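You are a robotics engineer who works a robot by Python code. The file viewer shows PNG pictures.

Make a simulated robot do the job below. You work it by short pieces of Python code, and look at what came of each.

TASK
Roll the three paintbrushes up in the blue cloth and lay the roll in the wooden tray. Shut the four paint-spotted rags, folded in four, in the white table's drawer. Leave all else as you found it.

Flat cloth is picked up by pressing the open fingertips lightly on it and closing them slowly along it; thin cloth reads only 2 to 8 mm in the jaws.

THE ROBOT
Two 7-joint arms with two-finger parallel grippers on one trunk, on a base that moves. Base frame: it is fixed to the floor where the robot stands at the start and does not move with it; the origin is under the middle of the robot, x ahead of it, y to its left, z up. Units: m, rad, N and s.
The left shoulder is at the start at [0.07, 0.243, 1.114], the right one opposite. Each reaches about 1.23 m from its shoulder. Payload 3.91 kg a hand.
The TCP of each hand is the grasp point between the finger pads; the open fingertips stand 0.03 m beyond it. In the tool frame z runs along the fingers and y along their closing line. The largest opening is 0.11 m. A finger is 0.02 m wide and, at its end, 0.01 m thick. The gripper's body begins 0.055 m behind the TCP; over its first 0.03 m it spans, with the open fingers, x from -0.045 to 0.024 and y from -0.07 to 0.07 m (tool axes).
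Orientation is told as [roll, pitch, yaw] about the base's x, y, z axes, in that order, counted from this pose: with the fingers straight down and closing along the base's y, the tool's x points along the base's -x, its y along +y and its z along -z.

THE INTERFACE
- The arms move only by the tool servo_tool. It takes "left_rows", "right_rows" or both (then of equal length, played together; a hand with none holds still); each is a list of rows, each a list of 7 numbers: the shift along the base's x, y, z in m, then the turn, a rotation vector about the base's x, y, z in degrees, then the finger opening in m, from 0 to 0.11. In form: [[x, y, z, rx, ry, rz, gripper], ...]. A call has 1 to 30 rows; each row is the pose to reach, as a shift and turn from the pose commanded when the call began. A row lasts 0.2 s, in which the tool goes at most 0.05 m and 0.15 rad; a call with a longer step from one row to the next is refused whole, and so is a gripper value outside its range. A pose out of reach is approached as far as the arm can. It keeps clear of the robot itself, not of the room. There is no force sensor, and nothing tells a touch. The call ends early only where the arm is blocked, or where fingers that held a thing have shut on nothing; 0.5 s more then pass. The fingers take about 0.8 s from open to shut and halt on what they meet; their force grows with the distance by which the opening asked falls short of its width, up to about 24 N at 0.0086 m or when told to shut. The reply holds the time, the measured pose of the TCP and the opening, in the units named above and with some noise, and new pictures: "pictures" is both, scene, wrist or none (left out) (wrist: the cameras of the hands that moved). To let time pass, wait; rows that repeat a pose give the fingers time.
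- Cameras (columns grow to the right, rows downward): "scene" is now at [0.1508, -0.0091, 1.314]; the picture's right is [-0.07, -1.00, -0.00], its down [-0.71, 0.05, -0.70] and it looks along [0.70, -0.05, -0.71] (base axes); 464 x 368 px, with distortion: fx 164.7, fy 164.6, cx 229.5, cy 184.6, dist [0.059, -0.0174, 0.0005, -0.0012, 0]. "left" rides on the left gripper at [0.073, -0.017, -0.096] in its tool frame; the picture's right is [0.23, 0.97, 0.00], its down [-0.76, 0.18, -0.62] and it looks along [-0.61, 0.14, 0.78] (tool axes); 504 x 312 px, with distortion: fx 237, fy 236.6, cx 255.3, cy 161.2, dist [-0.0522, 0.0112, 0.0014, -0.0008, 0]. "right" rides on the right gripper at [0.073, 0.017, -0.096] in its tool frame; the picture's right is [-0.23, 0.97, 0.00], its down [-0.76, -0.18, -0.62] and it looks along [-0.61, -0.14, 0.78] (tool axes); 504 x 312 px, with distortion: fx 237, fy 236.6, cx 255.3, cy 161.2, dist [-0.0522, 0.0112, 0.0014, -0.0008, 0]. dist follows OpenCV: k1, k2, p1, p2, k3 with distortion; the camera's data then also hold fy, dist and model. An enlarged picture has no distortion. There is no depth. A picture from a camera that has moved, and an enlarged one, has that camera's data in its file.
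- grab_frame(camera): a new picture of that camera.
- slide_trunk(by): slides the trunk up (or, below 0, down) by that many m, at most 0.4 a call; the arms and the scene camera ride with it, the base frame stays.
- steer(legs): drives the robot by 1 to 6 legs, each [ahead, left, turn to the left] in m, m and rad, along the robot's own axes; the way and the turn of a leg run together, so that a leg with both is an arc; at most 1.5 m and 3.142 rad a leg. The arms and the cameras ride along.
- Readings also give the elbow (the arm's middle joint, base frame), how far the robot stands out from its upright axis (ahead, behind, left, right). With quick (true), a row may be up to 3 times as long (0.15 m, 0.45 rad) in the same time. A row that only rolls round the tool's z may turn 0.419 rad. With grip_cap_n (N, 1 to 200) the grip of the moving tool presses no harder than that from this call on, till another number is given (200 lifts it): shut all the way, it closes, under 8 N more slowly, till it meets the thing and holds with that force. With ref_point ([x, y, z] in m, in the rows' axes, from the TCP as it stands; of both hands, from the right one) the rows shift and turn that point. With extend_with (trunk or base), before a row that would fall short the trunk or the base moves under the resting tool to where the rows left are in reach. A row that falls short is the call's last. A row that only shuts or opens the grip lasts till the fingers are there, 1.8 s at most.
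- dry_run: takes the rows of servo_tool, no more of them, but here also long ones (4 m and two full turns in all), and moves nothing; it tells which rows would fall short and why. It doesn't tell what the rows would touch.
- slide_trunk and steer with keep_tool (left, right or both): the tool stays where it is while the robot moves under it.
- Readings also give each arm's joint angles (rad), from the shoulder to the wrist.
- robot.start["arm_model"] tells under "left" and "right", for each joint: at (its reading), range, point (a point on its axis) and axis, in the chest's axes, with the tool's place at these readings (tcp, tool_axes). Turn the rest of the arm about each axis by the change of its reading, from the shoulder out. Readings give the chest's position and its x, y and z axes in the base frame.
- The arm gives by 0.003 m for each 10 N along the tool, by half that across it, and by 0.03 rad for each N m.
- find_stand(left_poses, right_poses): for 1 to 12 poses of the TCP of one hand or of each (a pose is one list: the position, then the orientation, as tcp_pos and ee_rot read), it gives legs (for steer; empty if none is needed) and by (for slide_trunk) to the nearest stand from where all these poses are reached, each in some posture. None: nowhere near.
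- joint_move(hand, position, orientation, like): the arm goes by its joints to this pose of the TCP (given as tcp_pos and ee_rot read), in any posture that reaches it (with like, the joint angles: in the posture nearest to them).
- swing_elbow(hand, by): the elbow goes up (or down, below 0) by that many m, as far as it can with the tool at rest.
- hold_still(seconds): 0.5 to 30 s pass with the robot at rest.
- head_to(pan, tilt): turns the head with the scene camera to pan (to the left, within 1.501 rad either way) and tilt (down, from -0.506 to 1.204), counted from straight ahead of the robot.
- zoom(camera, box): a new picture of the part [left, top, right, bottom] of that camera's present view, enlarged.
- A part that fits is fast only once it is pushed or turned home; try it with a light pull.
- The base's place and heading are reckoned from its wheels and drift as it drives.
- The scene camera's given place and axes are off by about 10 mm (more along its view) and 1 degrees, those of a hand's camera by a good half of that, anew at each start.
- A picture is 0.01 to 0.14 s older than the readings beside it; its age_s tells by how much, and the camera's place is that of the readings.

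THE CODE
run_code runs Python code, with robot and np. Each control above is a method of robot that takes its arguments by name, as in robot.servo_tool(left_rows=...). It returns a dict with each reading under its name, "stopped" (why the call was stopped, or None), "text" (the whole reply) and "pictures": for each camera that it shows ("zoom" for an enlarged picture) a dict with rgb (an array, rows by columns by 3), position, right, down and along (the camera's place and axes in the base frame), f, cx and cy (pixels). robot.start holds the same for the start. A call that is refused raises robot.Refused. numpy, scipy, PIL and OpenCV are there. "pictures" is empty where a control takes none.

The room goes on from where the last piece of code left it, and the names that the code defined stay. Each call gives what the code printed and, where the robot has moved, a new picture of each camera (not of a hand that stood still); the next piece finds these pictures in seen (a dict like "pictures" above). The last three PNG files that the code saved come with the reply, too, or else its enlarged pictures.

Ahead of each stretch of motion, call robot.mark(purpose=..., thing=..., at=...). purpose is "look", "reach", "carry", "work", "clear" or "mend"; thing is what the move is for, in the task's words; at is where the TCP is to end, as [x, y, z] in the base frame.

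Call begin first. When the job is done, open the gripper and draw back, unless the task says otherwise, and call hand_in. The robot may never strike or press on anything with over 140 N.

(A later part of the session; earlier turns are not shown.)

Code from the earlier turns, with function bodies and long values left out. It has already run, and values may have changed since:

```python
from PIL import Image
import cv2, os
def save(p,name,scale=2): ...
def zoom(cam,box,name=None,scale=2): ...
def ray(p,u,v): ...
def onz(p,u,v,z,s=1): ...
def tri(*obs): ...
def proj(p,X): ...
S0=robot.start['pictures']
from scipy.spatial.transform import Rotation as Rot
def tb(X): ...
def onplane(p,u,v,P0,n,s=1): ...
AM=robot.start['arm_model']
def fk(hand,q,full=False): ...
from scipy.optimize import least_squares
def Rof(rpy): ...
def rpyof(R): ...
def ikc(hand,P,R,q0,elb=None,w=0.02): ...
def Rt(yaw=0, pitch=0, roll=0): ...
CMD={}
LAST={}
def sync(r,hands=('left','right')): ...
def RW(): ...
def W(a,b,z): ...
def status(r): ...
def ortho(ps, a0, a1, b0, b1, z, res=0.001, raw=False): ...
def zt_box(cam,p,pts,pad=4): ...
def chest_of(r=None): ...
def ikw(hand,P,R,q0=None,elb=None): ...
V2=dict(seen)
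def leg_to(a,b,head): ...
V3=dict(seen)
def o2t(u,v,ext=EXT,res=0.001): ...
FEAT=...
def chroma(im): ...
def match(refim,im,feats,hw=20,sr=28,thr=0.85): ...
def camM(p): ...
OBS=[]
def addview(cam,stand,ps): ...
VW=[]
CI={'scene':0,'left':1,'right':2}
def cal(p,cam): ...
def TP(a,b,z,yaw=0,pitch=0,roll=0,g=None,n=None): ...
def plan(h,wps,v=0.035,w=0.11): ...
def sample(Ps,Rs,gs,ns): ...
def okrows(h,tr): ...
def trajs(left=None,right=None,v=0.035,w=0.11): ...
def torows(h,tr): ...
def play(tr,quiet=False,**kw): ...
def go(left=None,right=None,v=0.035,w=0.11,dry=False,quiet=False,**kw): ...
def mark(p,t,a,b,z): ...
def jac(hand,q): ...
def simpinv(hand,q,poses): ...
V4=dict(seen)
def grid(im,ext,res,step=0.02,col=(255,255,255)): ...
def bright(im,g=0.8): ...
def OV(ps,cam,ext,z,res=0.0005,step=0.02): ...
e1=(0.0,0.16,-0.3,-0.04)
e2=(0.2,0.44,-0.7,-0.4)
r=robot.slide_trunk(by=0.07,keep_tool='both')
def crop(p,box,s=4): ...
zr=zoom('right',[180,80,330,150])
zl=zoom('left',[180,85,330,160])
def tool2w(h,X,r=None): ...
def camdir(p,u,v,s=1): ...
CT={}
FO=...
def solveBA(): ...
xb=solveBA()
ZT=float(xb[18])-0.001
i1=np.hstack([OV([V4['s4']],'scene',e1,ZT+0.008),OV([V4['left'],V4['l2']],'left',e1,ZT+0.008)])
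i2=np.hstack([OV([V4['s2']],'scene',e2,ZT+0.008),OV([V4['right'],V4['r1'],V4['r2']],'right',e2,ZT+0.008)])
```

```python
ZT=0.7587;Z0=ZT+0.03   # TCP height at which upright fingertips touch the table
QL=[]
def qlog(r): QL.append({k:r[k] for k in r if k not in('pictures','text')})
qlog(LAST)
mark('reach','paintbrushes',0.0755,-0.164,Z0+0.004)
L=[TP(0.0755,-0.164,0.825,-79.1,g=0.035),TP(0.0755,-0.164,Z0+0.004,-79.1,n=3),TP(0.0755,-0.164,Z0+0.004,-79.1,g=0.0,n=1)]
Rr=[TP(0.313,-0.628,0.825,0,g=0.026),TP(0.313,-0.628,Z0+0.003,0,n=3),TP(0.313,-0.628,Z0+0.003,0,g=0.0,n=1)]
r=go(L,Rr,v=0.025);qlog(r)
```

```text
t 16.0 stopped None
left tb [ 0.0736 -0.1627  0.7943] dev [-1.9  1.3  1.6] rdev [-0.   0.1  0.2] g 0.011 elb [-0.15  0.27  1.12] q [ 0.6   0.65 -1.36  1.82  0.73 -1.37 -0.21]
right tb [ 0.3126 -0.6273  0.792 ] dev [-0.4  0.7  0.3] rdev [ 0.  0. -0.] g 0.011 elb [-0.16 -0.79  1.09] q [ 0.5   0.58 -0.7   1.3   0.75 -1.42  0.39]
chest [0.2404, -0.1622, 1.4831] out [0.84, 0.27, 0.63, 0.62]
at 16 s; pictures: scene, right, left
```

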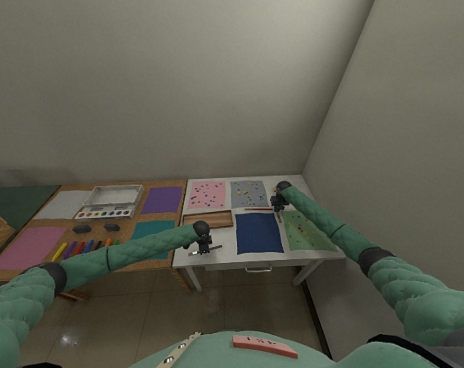

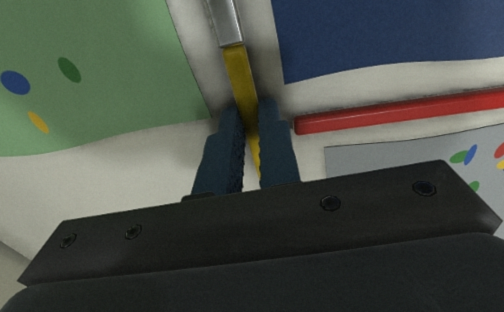

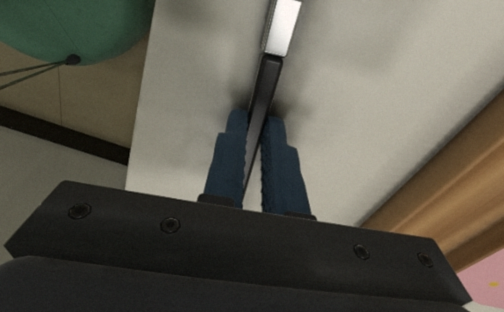

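```python
def fix(h,d): CMD[h][0]=CMD[h][0]+RW()@(np.array(d)/1000)
fix('left',(-1.7,1.1,1.4));fix('right',(-0.5,0.5,0))
mark('carry','yellow paintbrush',0.202,-0.475,0.7935)
L=[TP(0.075,-0.168,0.83,-80),TP(0.13,-0.225,0.86,-88),TP(0.135,-0.23,0.86,-89,n=1),TP(0.135,-0.23,0.86,-89,n=1),TP(0.135,-0.23,0.86,-89,n=1)]
Rr=[TP(0.31,-0.625,0.83,2),TP(0.205,-0.48,0.83,86),TP(0.202,-0.475,0.805,89,n=2),TP(0.202,-0.475,0.7938,89,n=2),TP(0.202,-0.475,0.7938,89,g=0.024,n=1)]
r=go(L,Rr,v=0.03,w=0.13);qlog(r)
```

```text
t 20.2 stopped None
left tb [ 0.1351 -0.2303  0.8604] dev [ 0.1 -0.3  0.4] rdev [0.1 0.2 0.2] g 0.011 elb [-0.08  0.22  1.13] q [ 0.74  0.54 -1.36  1.78  0.83 -1.47 -0.35]
right tb [ 0.2022 -0.4745  0.7942] dev [0.2 0.5 0.4] rdev [ 0.1 -0.1 -0. ] g 0.024 elb [-0.15 -0.81  1.11] q [ 0.55  0.65 -1.08  1.6   0.79 -1.38 -0.72]
chest [0.2409, -0.1622, 1.4831] out [0.74, 0.27, 0.57, 0.64]
at 20 s; pictures: scene, right, left
```

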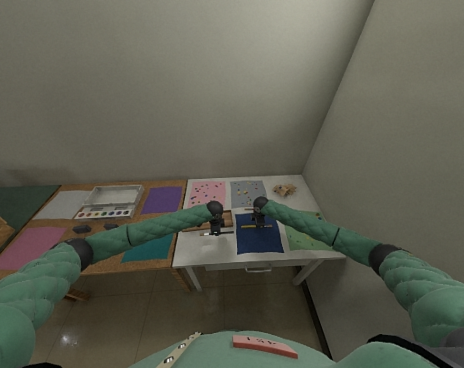

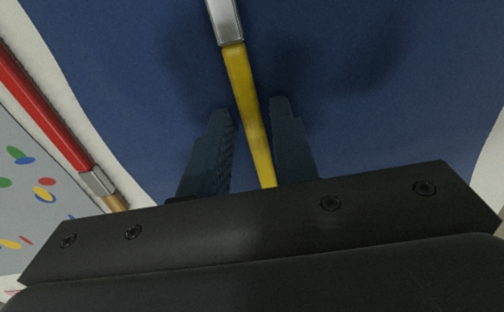

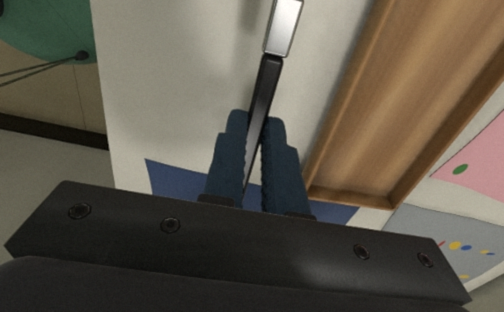

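```python
q0=QL[1]['right_joint angles'];P0=TP(0.313,-0.628,Z0+0.003,0)
tr=sample([P0['P']]+[x['P'] for x in Rr],[P0['R']]+[x['R'] for x in Rr],[0]*6,[2,12,2,2,1])
print(simpinv('right',q0,tr)[-1],LAST['right_joint angles'])
q0=QL[0]['right_joint angles'];P1=TP(0.32,-0.645,0.87,0)
print(simpinv('right',q0,sample([P1['P'],P0['P']],[P1['R'],P0['R']],[0,0],[5]))[-1],QL[1]['right_joint angles'])
mark('clear','yellow paintbrush',0.202,-0.475,0.7938)
r=robot.swing_elbow(hand='right',by=-0.10);status(r);qlog(r)
```

```text
(array([ 0.5507,  0.6409, -1.0774,  1.5805,  0.7977, -1.3731, -0.737 ]), array([-0.1491, -0.8098,  1.1072])) [0.55, 0.648, -1.079, 1.602, 0.792, -1.377, -0.724]
(array([ 0.506 ,  0.5726, -0.707 ,  1.2712,  0.7539, -1.4092,  0.3796]), array([-0.1499, -0.7854,  1.0887])) [0.497, 0.579, -0.698, 1.299, 0.747, -1.419, 0.391]
t 21.6 stopped None
left tb [ 0.1347 -0.2296  0.8604] dev [-0.3  0.4  0.4] rdev [0.1 0.2 0.2] g 0.011 elb [-0.08  0.22  1.13] q [ 0.74  0.54 -1.36  1.78  0.83 -1.47 -0.36]
right tb [ 0.2016 -0.4743  0.7945] dev [-0.4  0.7  0.7] rdev [ 0.2 -0.  -0. ] g 0.024 elb [-0.25 -0.71  1.  ] q [ 0.26  0.41 -0.56  1.6   0.48 -1.6  -1.02]
chest [0.2392, -0.1614, 1.4824] out [0.74, 0.27, 0.57, 0.54]
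at 22 s; pictures: scene
```

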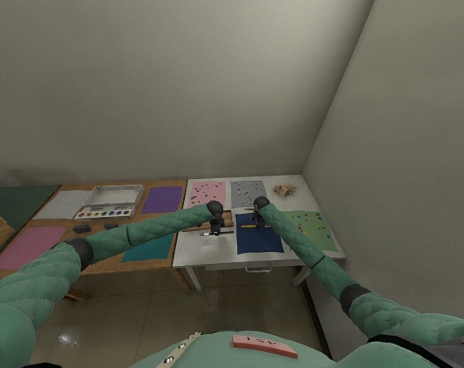

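```python
def simarm(hand,q,poses,lim=0.8):
    q=np.array(q,float);c,C=chest_of();out=[];rg=np.array(AM[hand]['range']);mid=rg.mean(1);hr=(rg[:,1]-rg[:,0])/2
    for P,R,*_ in poses:
        for k in range(4):
            p,T,J,pt=jac(hand,q);e=np.concatenate([C.T@(P-c)-p,Rot.from_matrix(C.T@R@T.T).as_rotvec()]);dq=np.linalg.pinv(J,1e-3)@e
            dq*=min(1,0.3/max(1e-9,np.abs(dq).max()))
            n=np.linalg.svd(J)[2][-1];ex=np.sign(q-mid)*np.maximum(0,np.abs(q-mid)-(hr-0.42))
            q=q+dq+(n*np.clip(-1.0*(n@ex),-0.03,0.03) if k<2 else 0)
        p,T,J,pt=jac(hand,q)
        out.append((q.copy(),tb(C@pt[3]+c),tb(C@pt[5]+c),np.linalg.norm(C.T@(P-c)-p),(hr-np.abs(q-mid)).min()))
    return out
def check(tr,q0=None):
    ok=True
    for h in tr:
        o=simarm(h,(q0 or {}).get(h,LAST[h+'_joint angles']),tr[h]);E=np.array([x[1] for x in o])
        print(' pred',h,len(o),'rows; elbow b min %.3f'%E[:,1].min(),'z min %.2f'%E[:,2].min(),'end',E[-1].round(2),'q',o[-1][0].round(2),'err %.4f'%max(x[3] for x in o),'margin %.2f'%min(x[4] for x in o))
        if h=='right' and E[:,1].min()<-0.825: ok=False
    return ok
def go(left=None,right=None,v=0.035,w=0.11,dry=False,quiet=False,force=False,**kw):
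    tr=trajs(left,right,v,w);ok=check(tr)
    if dry:
        N=len(next(iter(tr.values())));idx=np.unique(np.linspace(0,N-1,min(N,30)).astype(int))
        r=robot.dry_run(**{h+'_rows':torows(h,[tr[h][i] for i in idx]) for h in tr});print(N,'rows',r['text']);return r
    if not ok and not force: raise RuntimeError('elbow near wall')
    r=play(tr,quiet,**kw);qlog(r)
    if r['stopped']: raise RuntimeError('stopped: '+str(r['stopped']))
    return r
mark('reach','red paintbrush',0.3275,-0.509,Z0+0.005)
r=go(None,[TP(0.203,-0.475,0.82,89,g=0.024,n=2),TP(0.326,-0.509,0.822,86.3,g=0.027),TP(0.3275,-0.509,Z0+0.005,86.3,n=3),TP(0.3275,-0.509,Z0+0.005,86.3,g=0,n=1)])
assert r['right_grip_width']>0.007
mark('carry','red paintbrush',0.2155,-0.475,Z0+0.0155)
r=go(None,[TP(0.326,-0.509,0.818,86.3,n=2),TP(0.218,-0.476,0.82,89),TP(0.2155,-0.475,Z0+0.0155,89,n=2)])
zoom('right',[150,0,350,200],'a');zoom('scene',[228,200,292,258],'b')
```

```text
pred right 10 rows; elbow b min -0.718 z min 1.01 end [-0.14 -0.68  1.04] q [ 0.48  0.36 -0.58  1.26  0.54 -1.52 -1.11] err 0.0000 margin 0.38
t 24.1 stopped None
left tb [ 0.135  -0.2297  0.8604] dev [0.  0.3 0.4] rdev [0.1 0.2 0.2] g 0.011 elb [-0.08  0.22  1.13] q [ 0.74  0.54 -1.36  1.78  0.83 -1.47 -0.35]
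right tb [ 0.3274 -0.5085  0.7941] dev [-0.1  0.5  0.4] rdev [0.1 0.1 0.1] g 0.011 elb [-0.15 -0.68  1.03] q [ 0.46  0.35 -0.54  1.29  0.51 -1.54 -1.12]
chest [0.241, -0.1612, 1.4827] out [0.86, 0.27, 0.57, 0.5]
 pred right 8 rows; elbow b min -0.718 z min 1.01 end [-0.22 -0.72  1.01] q [ 0.3   0.43 -0.6   1.57  0.52 -1.59 -1.01] err 0.0000 margin 0.38
t 26.2 stopped None
left tb [ 0.1349 -0.23    0.8606] dev [-0.1 -0.   0.6] rdev [0.1 0.2 0.2] g 0.011 elb [-0.08  0.22  1.13] q [ 0.74  0.54 -1.36  1.78  0.83 -1.47 -0.35]
right tb [ 0.2156 -0.4746  0.8051] dev [0.1 0.4 0.9] rdev [ 0.1  0.1 -0.1] g 0.011 elb [-0.23 -0.71  1.01] q [ 0.29  0.41 -0.57  1.59  0.5  -1.61 -1.02]
chest [0.24, -0.1618, 1.4827] out [0.75, 0.27, 0.57, 0.54]
at 26 s; pictures: scene, right, a.png, b.png
```

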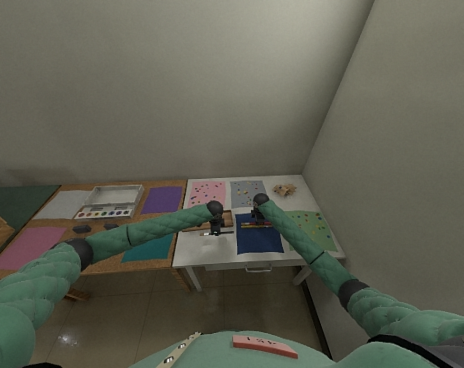

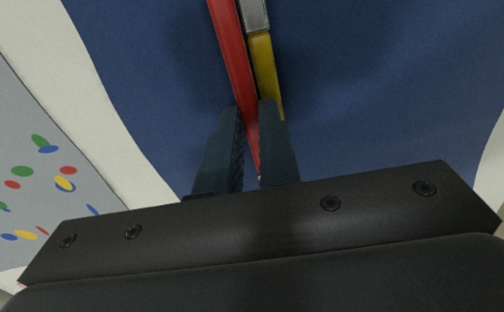

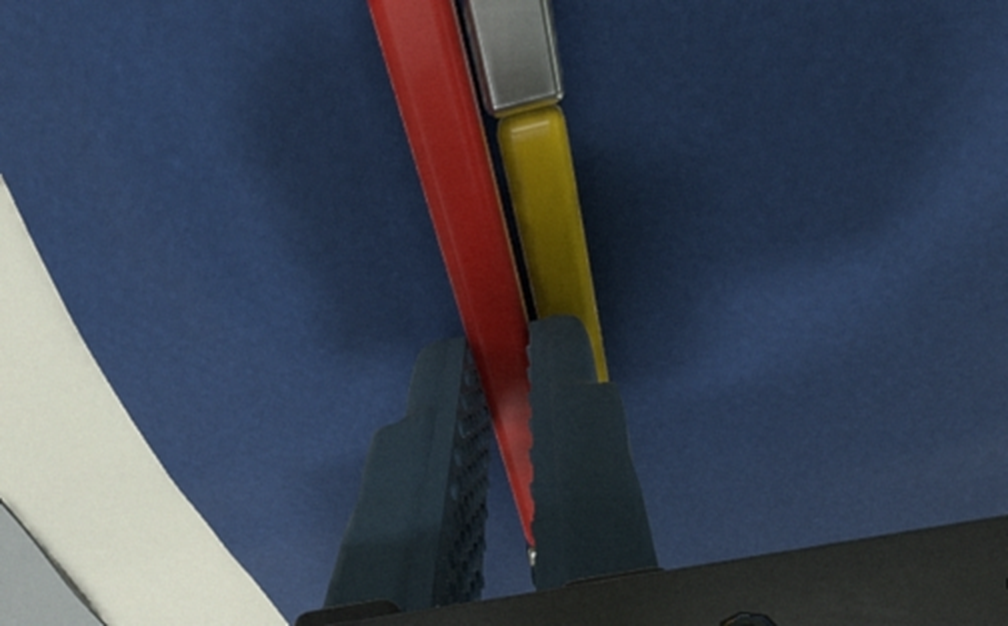

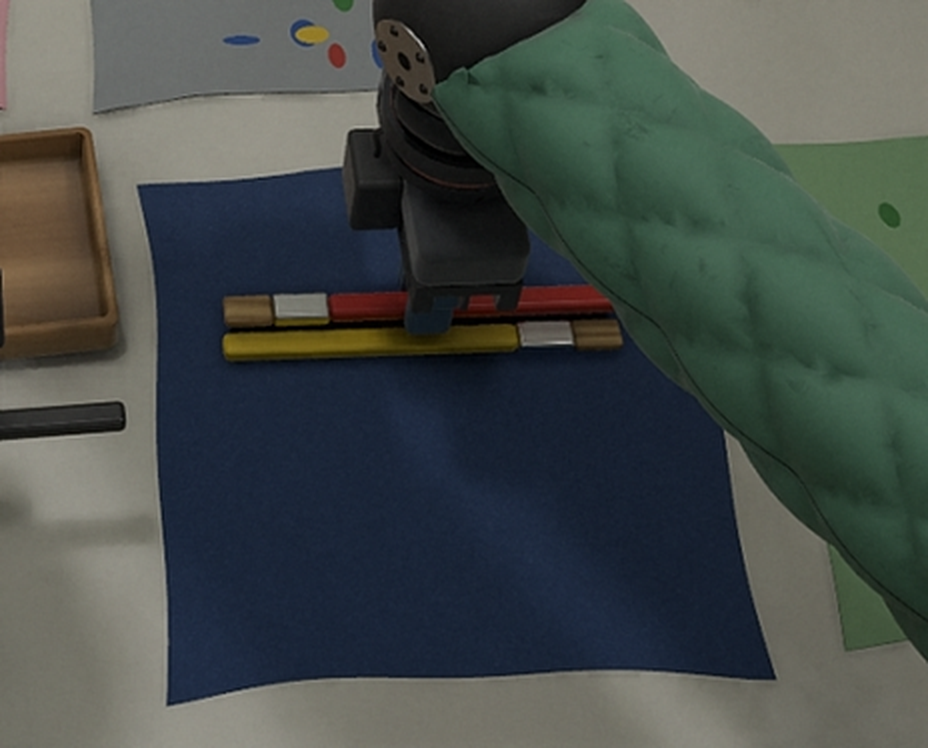

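```python
fix('right',(0,0.5,0.5));fix('left',(0,0,0.4))
mark('clear','red paintbrush',0.25,-0.66,0.84)
r=go(None,[TP(0.2155,-0.475,Z0+0.0155,89,g=0.022,n=1),TP(0.2155,-0.475,Z0+0.0155,89,g=0.022,n=1)],quiet=True)
mark('carry','black paintbrush',0.1885,-0.475,Z0+0.0155)
r=go([TP(0.14,-0.235,0.86,-89,n=2),TP(0.186,-0.46,0.835,-91),TP(0.1885,-0.475,Z0+0.0155,-91,n=3),TP(0.1885,-0.475,Z0+0.0155,-91,g=0.022,n=1),TP(0.1885,-0.475,Z0+0.0155,-91,g=0.022,n=1)],
     [TP(0.217,-0.485,0.83,89,n=2),TP(0.25,-0.665,0.84,89,g=0.04),TP(0.25,-0.67,0.84,89,n=3),TP(0.25,-0.67,0.84,89,n=1),TP(0.25,-0.67,0.84,89,n=1)])
zoom('left',[150,0,350,200],'a');zoom('scene',[228,200,292,258],'b')
```

```text
pred right 2 rows; elbow b min -0.712 z min 1.01 end [-0.23 -0.71  1.01] q [ 0.3   0.41 -0.58  1.57  0.5  -1.6  -1.02] err 0.0000 margin 0.41
 pred left 14 rows; elbow b min -0.033 z min 1.10 end [-0.02 -0.03  1.1 ] q [ 0.78  0.06 -1.42  1.24  0.79 -1.41 -0.4 ] err 0.0000 margin 0.46
 pred right 14 rows; elbow b min -0.818 z min 1.01 end [-0.23 -0.82  1.07] q [ 0.33  0.63 -0.49  1.51  0.7  -1.54 -1.2 ] err 0.0000 margin 0.37
t 30.6 stopped None
left tb [ 0.1882 -0.4754  0.8037] dev [-0.3 -0.4 -0.5] rdev [ 0.   0.1 -0.1] g 0.022 elb [-0.02 -0.03  1.1 ] q [ 0.78  0.07 -1.41  1.27  0.78 -1.41 -0.39]
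right tb [ 0.25   -0.6706  0.8398] dev [ 0.  -0.6 -0.2] rdev [ 0.4 -0.  -0. ] g 0.04 elb [-0.24 -0.81  1.06] q [ 0.3   0.6  -0.42  1.53  0.66 -1.58 -1.23]
chest [0.2425, -0.1659, 1.4828] out [0.78, 0.27, 0.32, 0.63]
at 31 s; pictures: scene, right, left, a.png, b.png
```

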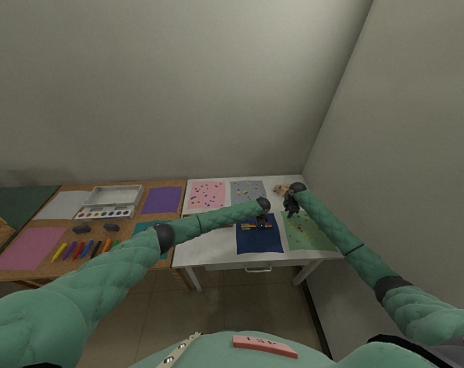

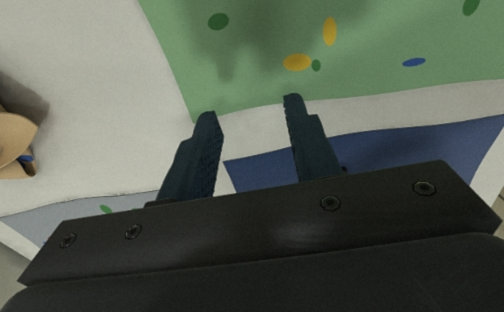

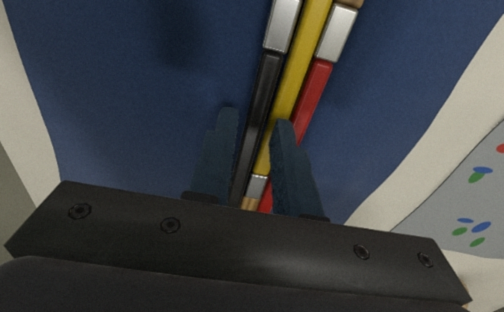

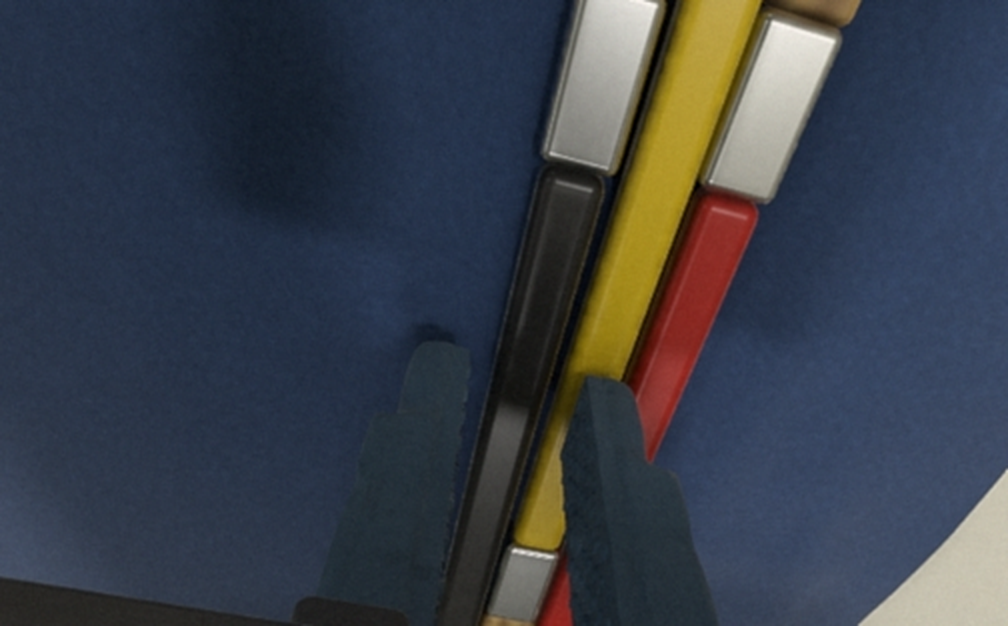

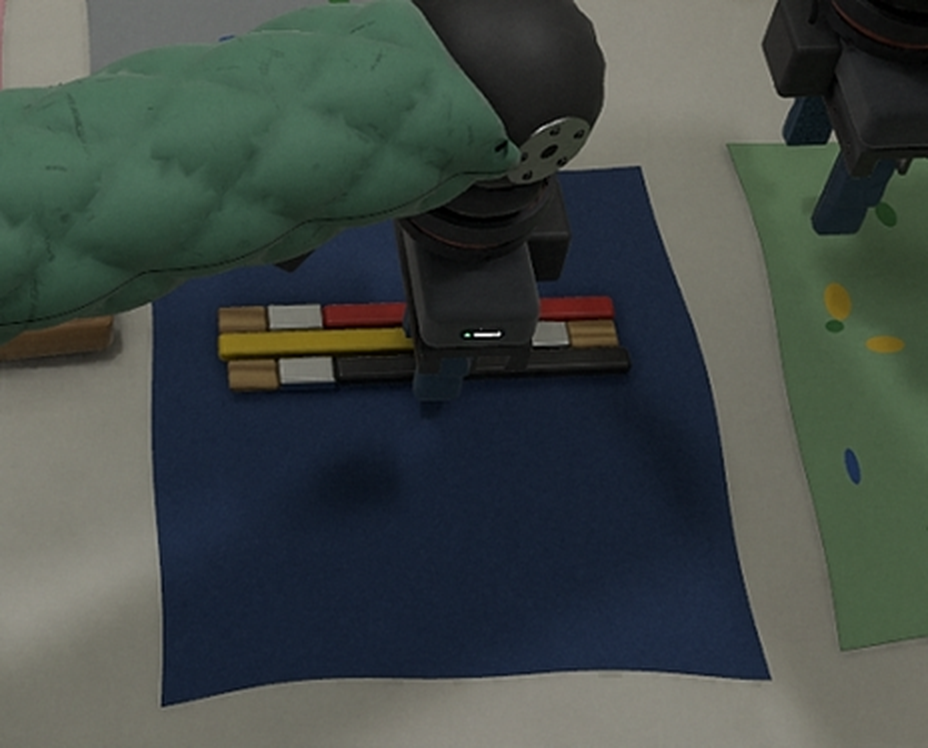

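```python
mark('reach','blue cloth',0.284,-0.395,Z0+0.012)
r=go([TP(0.195,-0.47,0.825,-91,g=0.024,n=2),TP(0.28,-0.397,0.825,-91,g=0.028,n=4),TP(0.284,-0.395,Z0+0.012,-91,n=2)],
     [TP(0.255,-0.66,0.835,89,n=2),TP(0.279,-0.56,0.825,89,g=0.028,n=4),TP(0.280,-0.555,Z0+0.012,89,n=2)])
def wr(h,ext,z,res=0.00025,box=(150,0,350,200),step=0.01):
    p=robot.grab_frame(camera=h)['pictures'][h];q=zoom(h,list(box));return OV([p,q],h,ext,z,res,step)
Image.fromarray(np.hstack([wr('left',(0.2,0.34,-0.45,-0.33),ZT+0.001),wr('right',(0.2,0.34,-0.62,-0.5),ZT+0.001)])).save('o1.png')
```

```text
pred left 8 rows; elbow b min -0.028 z min 1.11 end [ 0.   -0.    1.13] q [ 0.83  0.12 -1.36  1.12  0.86 -1.35 -0.58] err 0.0000 margin 0.47
 pred right 8 rows; elbow b min -0.802 z min 1.03 end [-0.19 -0.73  1.03] q [ 0.38  0.44 -0.53  1.41  0.55 -1.55 -1.16] err 0.0000 margin 0.41
t 32.8 stopped None
left tb [ 0.2842 -0.3953  0.7999] dev [ 0.2 -0.3 -0.8] rdev [ 0.1  0.3 -0.1] g 0.028 elb [-0.    0.    1.13] q [ 0.84  0.12 -1.37  1.15  0.86 -1.36 -0.57]
right tb [ 0.2798 -0.5541  0.8004] dev [-0.2  0.9 -0.3] rdev [ 0.1 -0.1 -0. ] g 0.028 elb [-0.2  -0.73  1.03] q [ 0.37  0.44 -0.52  1.44  0.55 -1.56 -1.15]
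chest [0.243, -0.1636, 1.4818] out [0.82, 0.27, 0.36, 0.56]
at 33 s; pictures: scene, right, left, o1.png
```

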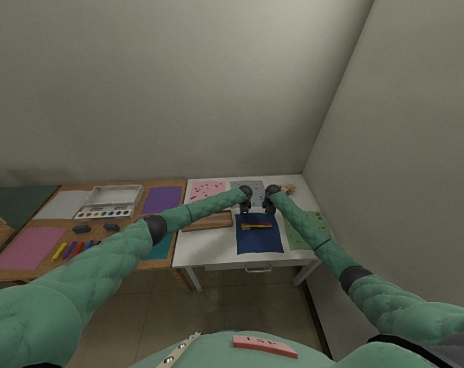

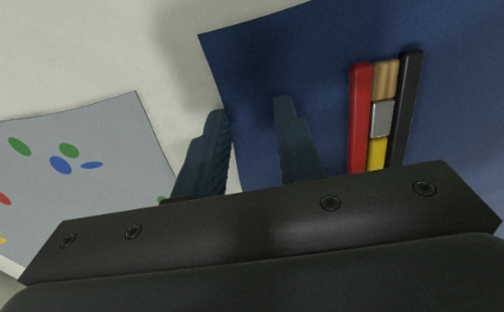

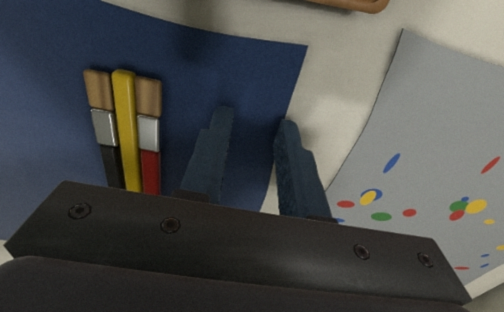

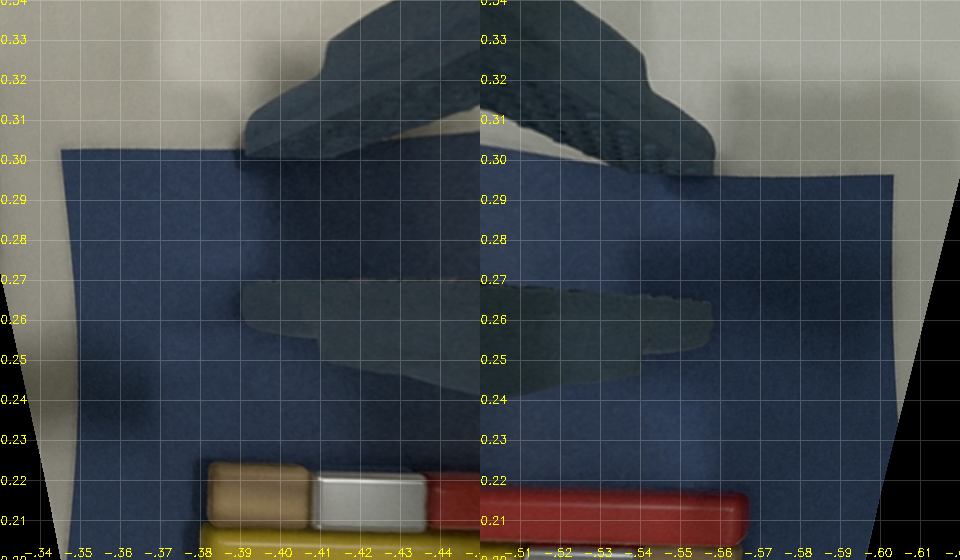

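```python
mark('reach','blue cloth',0.284,-0.395,Z0-0.0005)
r=go([TP(0.284,-0.395,Z0+0.003,-91,n=1),TP(0.284,-0.395,Z0-0.0005,-91,n=2)],[TP(0.278,-0.555,Z0+0.003,89,n=1),TP(0.278,-0.555,Z0-0.0005,89,n=2)])
zoom('left',[180,70,330,170],'a');zoom('right',[180,70,330,170],'b')
```

```text
pred left 3 rows; elbow b min -0.008 z min 1.12 end [ 0.   -0.01  1.12] q [ 0.83  0.11 -1.37  1.1   0.86 -1.33 -0.59] err 0.0000 margin 0.51
 pred right 3 rows; elbow b min -0.725 z min 1.03 end [-0.19 -0.72  1.03] q [ 0.37  0.43 -0.52  1.39  0.55 -1.53 -1.17] err 0.0000 margin 0.47
t 33.6 stopped None
left tb [ 0.2844 -0.396   0.7917] dev [ 0.4 -1.   3.5] rdev [ 0.   0.1 -0.1] g 0.0278 elb [-0.   -0.    1.12] q [ 0.83  0.11 -1.37  1.12  0.86 -1.34 -0.58]
right tb [ 0.2781 -0.5544  0.7911] dev [0.1 0.6 2.9] rdev [ 0.1 -0.1 -0.1] g 0.0278 elb [-0.2  -0.73  1.03] q [ 0.37  0.44 -0.52  1.42  0.55 -1.54 -1.16]
chest [0.2407, -0.164, 1.4822] out [0.82, 0.27, 0.36, 0.55]
at 34 s; pictures: scene, right, left, a.png, b.png
```

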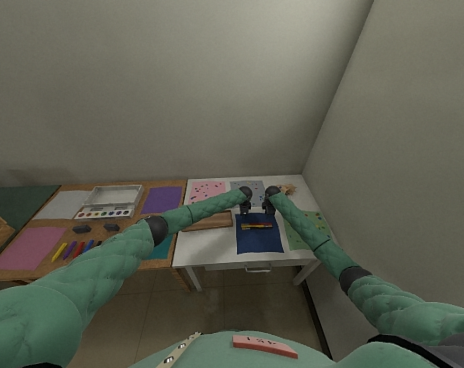

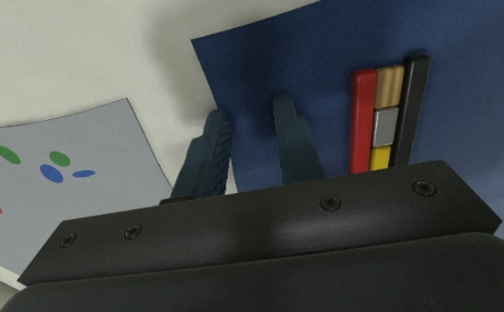

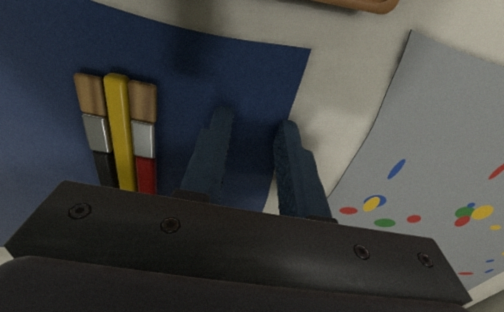

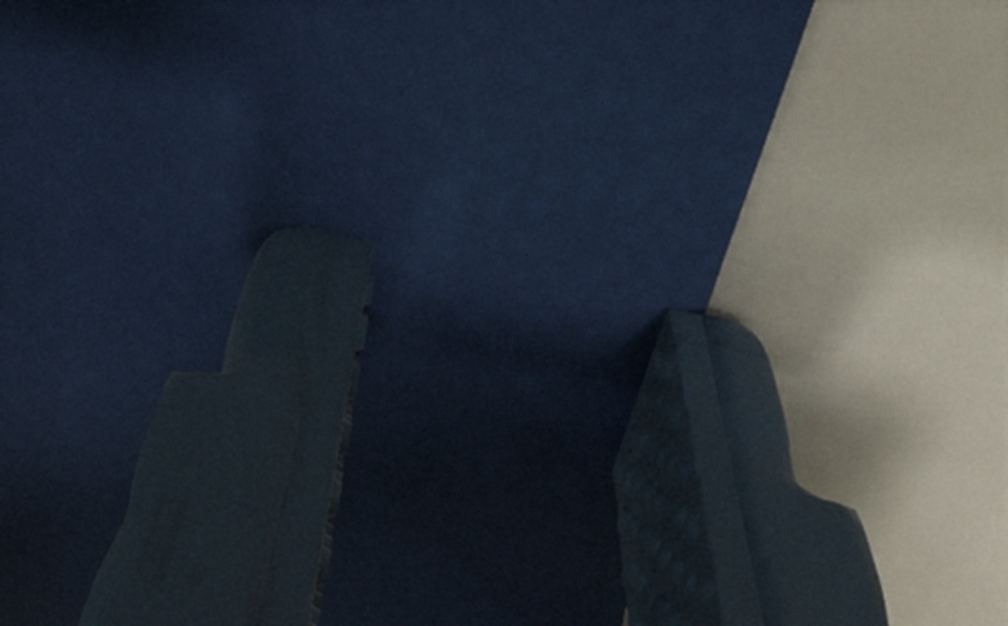

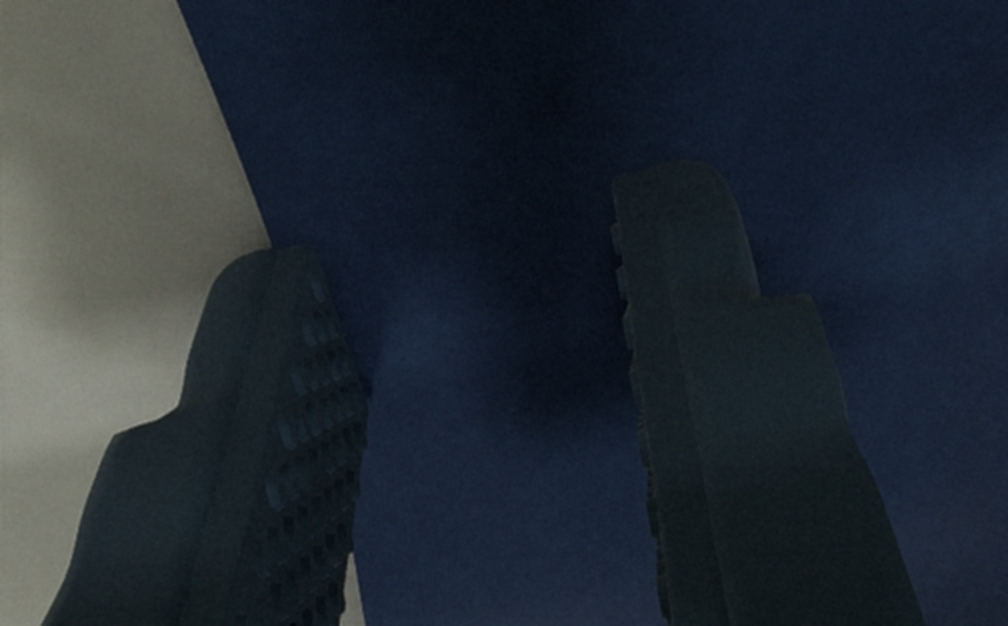

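```python
ZC=0.7915  # TCP height when upright tips touch one layer of cloth
mark('work','blue cloth',0.271,-0.395,ZC-0.002)
def pin(a,b,yaw,da,db,g0,z,gs=None):
    gs=gs or [g for g in np.arange(g0-0.004,0.0115,-0.004)]+[0.006,0.0,0.0]
    return [TP(a+da*(g0-max(g,0.004))/2,b+db*(g0-max(g,0.004))/2,z,yaw,g=g,n=1) for g in gs]
r=go(pin(0.284,-0.395,-91,-1,0,0.028,ZC-0.002),pin(0.278,-0.555,89,-1,0,0.028,ZC-0.002))
zoom('left',[170,30,340,180],'a');zoom('right',[170,30,340,180],'b');zoom('scene',[228,195,292,250],'c')
```

```text
pred left 7 rows; elbow b min -0.007 z min 1.12 end [-0.   -0.    1.12] q [ 0.82  0.12 -1.37  1.13  0.85 -1.34 -0.57] err 0.0000 margin 0.51
 pred right 7 rows; elbow b min -0.729 z min 1.03 end [-0.2  -0.73  1.03] q [ 0.35  0.44 -0.52  1.42  0.55 -1.54 -1.16] err 0.0000 margin 0.47
t 40.2 stopped None
left tb [ 0.273  -0.3958  0.7916] dev [ 1.  -0.8  2.1] rdev [-0.  -0.1 -0.1] g 0.0076 elb [-0.01  0.01  1.12] q [ 0.82  0.13 -1.37  1.16  0.84 -1.35 -0.56]
right tb [ 0.2666 -0.5545  0.7913] dev [0.6 0.5 1.8] rdev [ 0.3  0.1 -0. ] g 0.007 elb [-0.21 -0.73  1.03] q [ 0.35  0.45 -0.52  1.45  0.55 -1.55 -1.15]
chest [0.2416, -0.164, 1.4819] out [0.81, 0.27, 0.36, 0.56]
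at 40 s; pictures: scene, right, left, a.png, b.png, c.png
```

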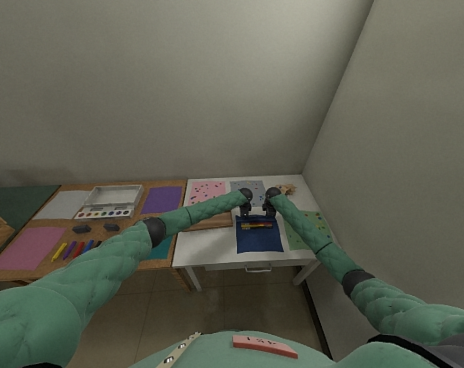

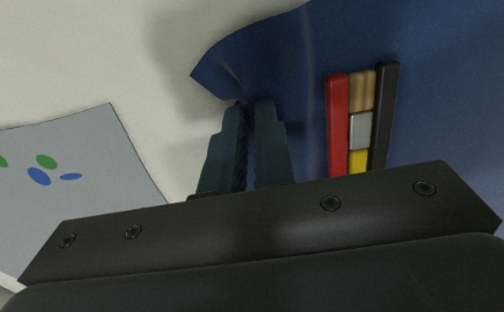

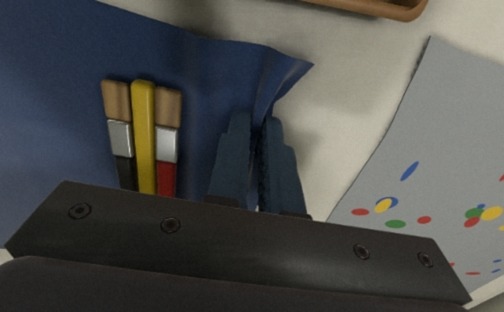

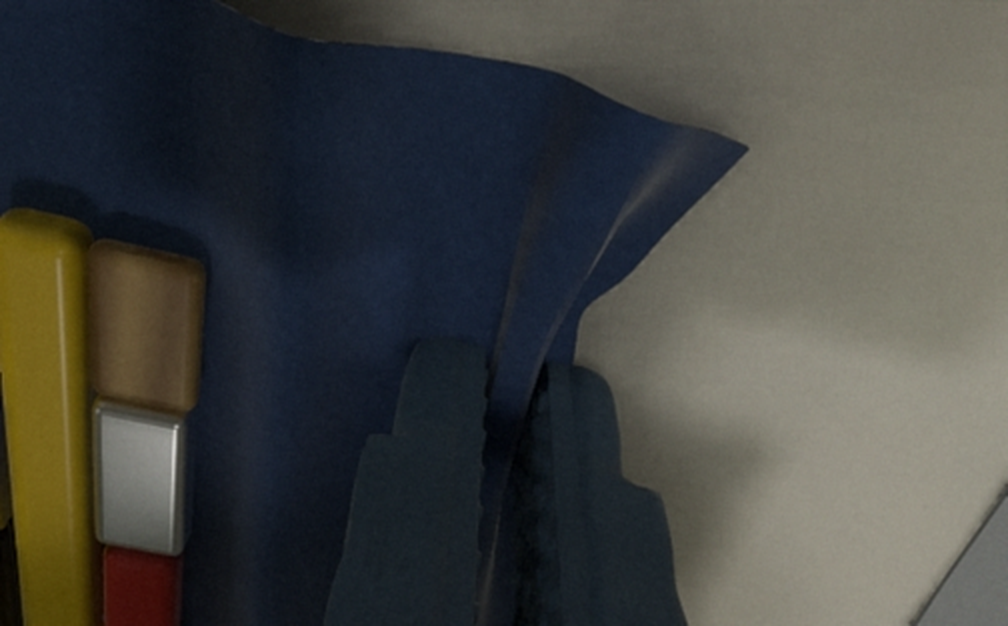

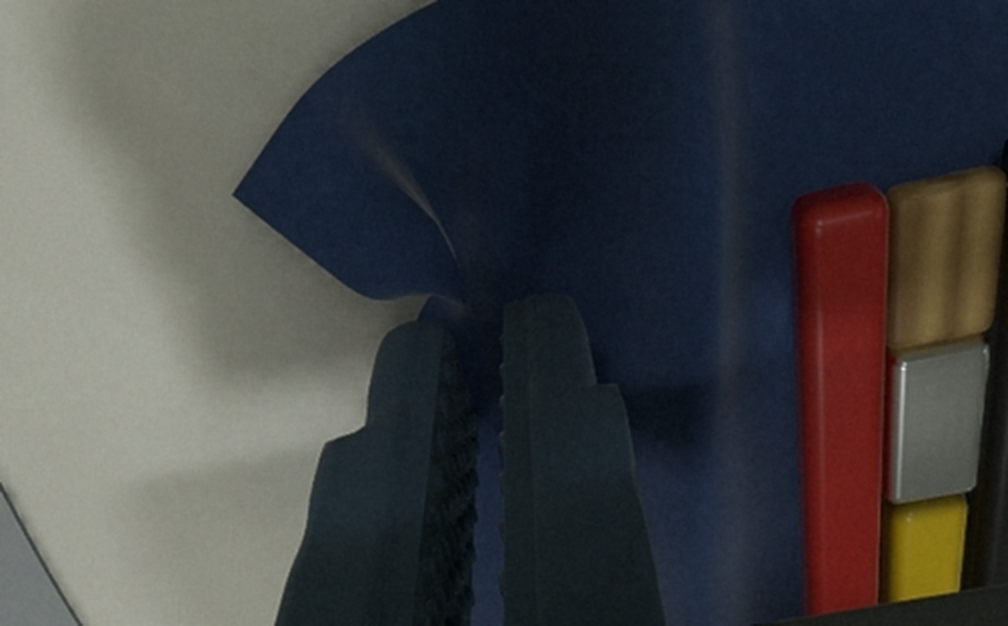

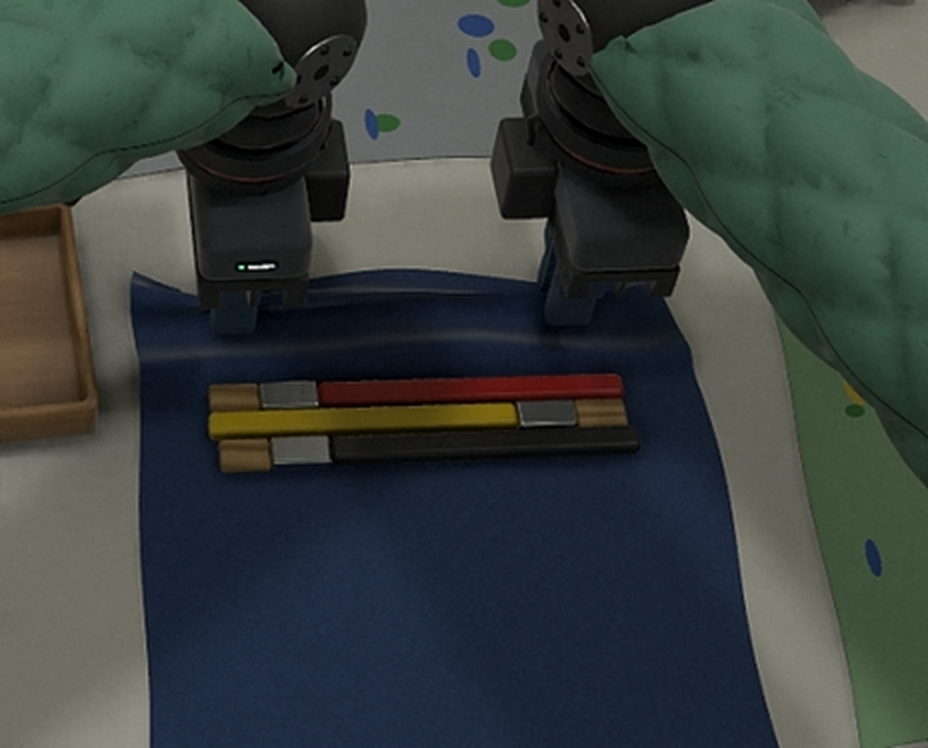

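```python
def TT(a,b,h,yaw=0,pitch=0,roll=0,g=None,n=None,d=0.03):
    # pose by the point d beyond the TCP (d=0.03: fingertips), h above the table
    R=RW()@Rt(yaw,pitch,roll);return dict(P=W(a,b,ZT+h)-d*R[:,2],R=R,g=g,n=n)
def flap(b,yaw,da): return [TT(0.267+da,b,0.012,yaw,-5,n=2),TT(0.250+da,b,0.032,yaw,-15,n=2),TT(0.225+da,b,0.043,yaw,-28,n=2),TT(0.202+da,b,0.038,yaw,-40,n=2),TT(0.187+da,b,0.027,yaw,-48,n=2)]
mark('work','blue cloth',0.165,-0.395,0.806)
r=go(flap(-0.395,-91,0.002),flap(-0.555,89,-0.003))
zoom('left',[120,0,380,200],'a');zoom('right',[120,0,380,200],'b');zoom('scene',[225,200,295,258],'c')
```

```text
pred left 10 rows; elbow b min 0.007 z min 1.08 end [-0.06  0.08  1.08] q [ 0.7   0.26 -1.62  1.57 -0.15 -1.32  0.07] err 0.0000 margin 0.53
 pred right 10 rows; elbow b min -0.785 z min 1.00 end [-0.43 -0.77  1.  ] q [-0.12  0.52 -0.4   1.83 -0.09 -0.78 -0.85] err 0.0000 margin 0.50
t 42.7 stopped None
left tb [ 0.1671 -0.3955  0.8058] dev [ 0.4 -0.5  0. ] rdev [-0.2  0.1 -0. ] g 0.0076 elb [-0.07  0.08  1.08] q [ 0.7   0.27 -1.61  1.58 -0.16 -1.32  0.06]
right tb [ 0.1614 -0.5544  0.8064] dev [-0.3  0.6  0.6] rdev [0.2 0.2 0.3] g 0.0018 elb [-0.43 -0.77  1.  ] q [-0.13  0.51 -0.4   1.84 -0.09 -0.79 -0.86]
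chest [0.2378, -0.1654, 1.4829] out [0.68, 0.27, 0.42, 0.59]
at 43 s; pictures: scene, right, left, a.png, b.png, c.png
```

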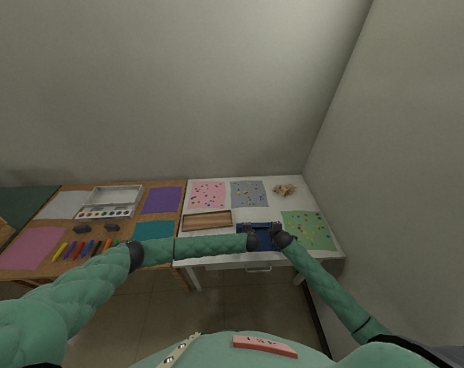

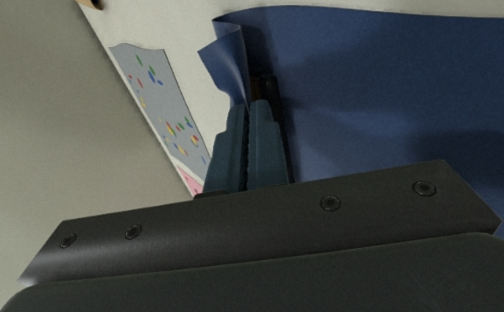

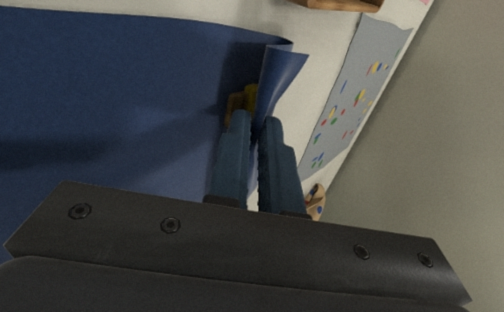

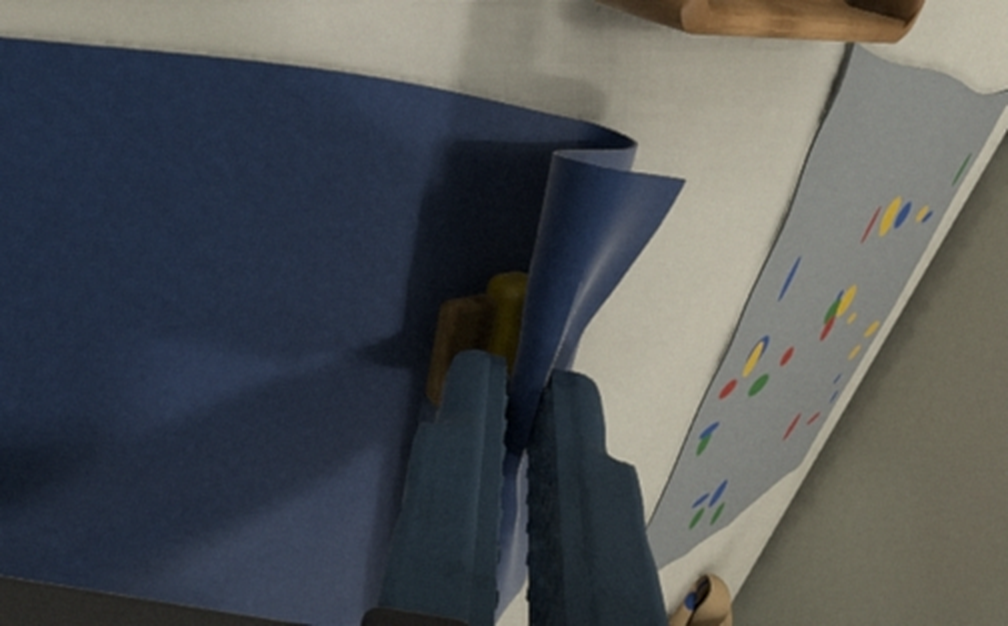

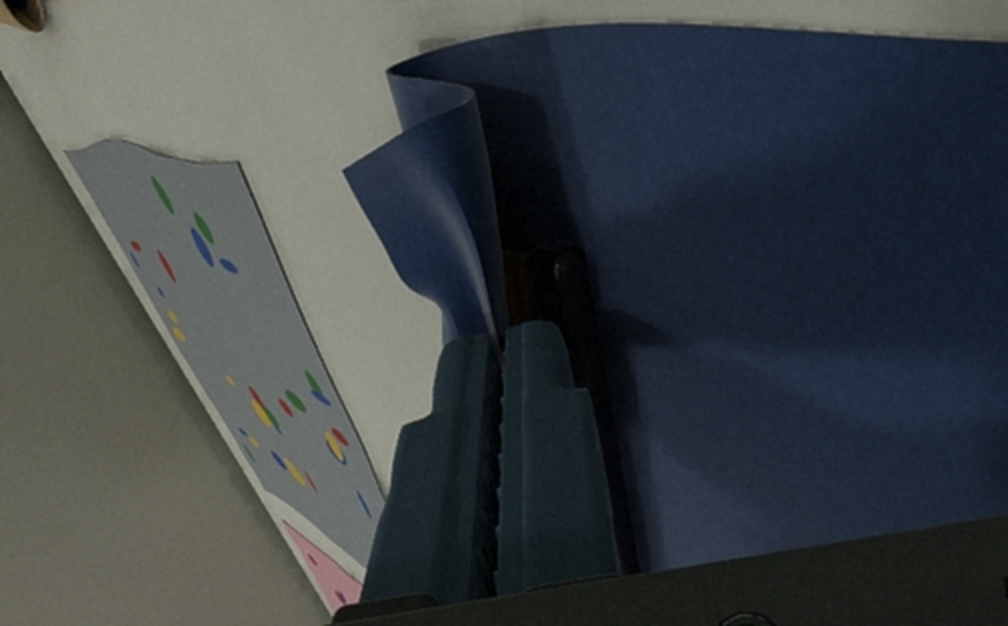

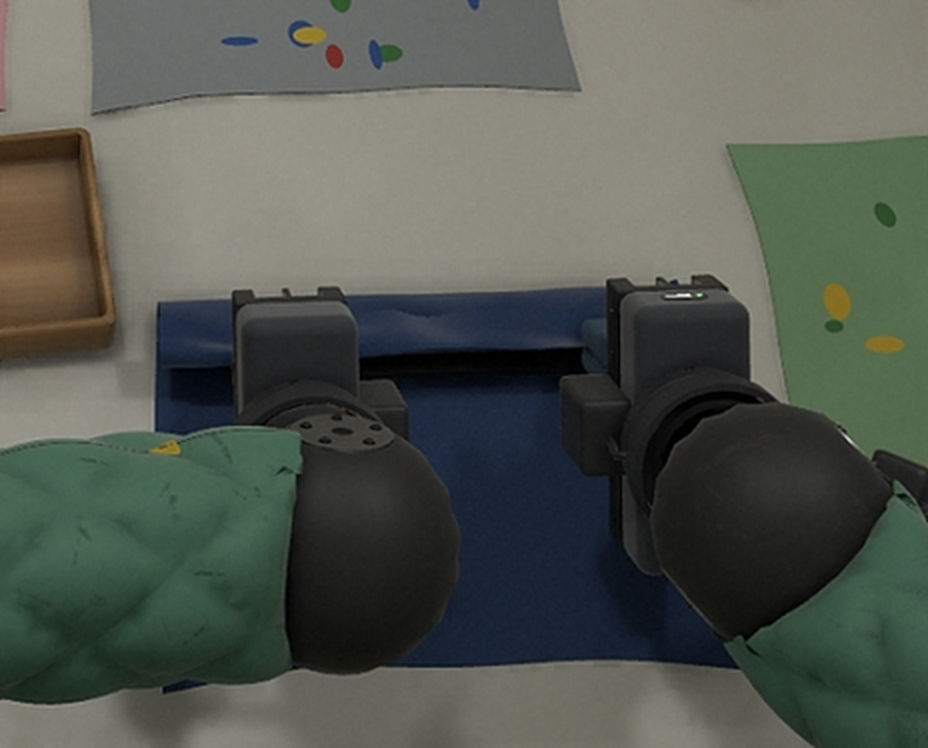

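```python
mark('reach','blue cloth with paintbrushes',0.185,-0.545,ZT+0.085)
r=go(None,[TT(0.186,-0.555,0.031,89,-48,g=0.016,n=2),TT(0.184,-0.555,0.035,89,-48,g=0.022,n=1),TT(0.160,-0.555,0.052,89,-40,g=0.03,n=3),TT(0.185,-0.548,0.058,89,0,g=0.07)])
zoom('left',[120,0,380,200],'a');zoom('right',[120,0,380,200],'b');zoom('scene',[225,200,295,258],'c')
```

```text
pred right 13 rows; elbow b min -0.802 z min 1.00 end [-0.26 -0.77  1.03] q [ 0.23  0.53 -0.5   1.7   0.58 -1.65 -1.05] err 0.0000 margin 0.36
t 46.0 stopped None
left tb [ 0.1672 -0.3953  0.8057] dev [ 0.5 -0.3 -0.1] rdev [-0.2  0.2 -0. ] g 0.0076 elb [-0.07  0.08  1.07] q [ 0.7   0.27 -1.61  1.59 -0.16 -1.32  0.06]
right tb [ 0.1851 -0.5476  0.8461] dev [ 0.1  0.4 -0.6] rdev [ 0.1 -0.   0.2] g 0.0696 elb [-0.27 -0.77  1.03] q [ 0.22  0.53 -0.49  1.73  0.57 -1.66 -1.04]
chest [0.2411, -0.164, 1.4821] out [0.72, 0.27, 0.42, 0.6]
at 46 s; pictures: scene, right, a.png, b.png, c.png
```

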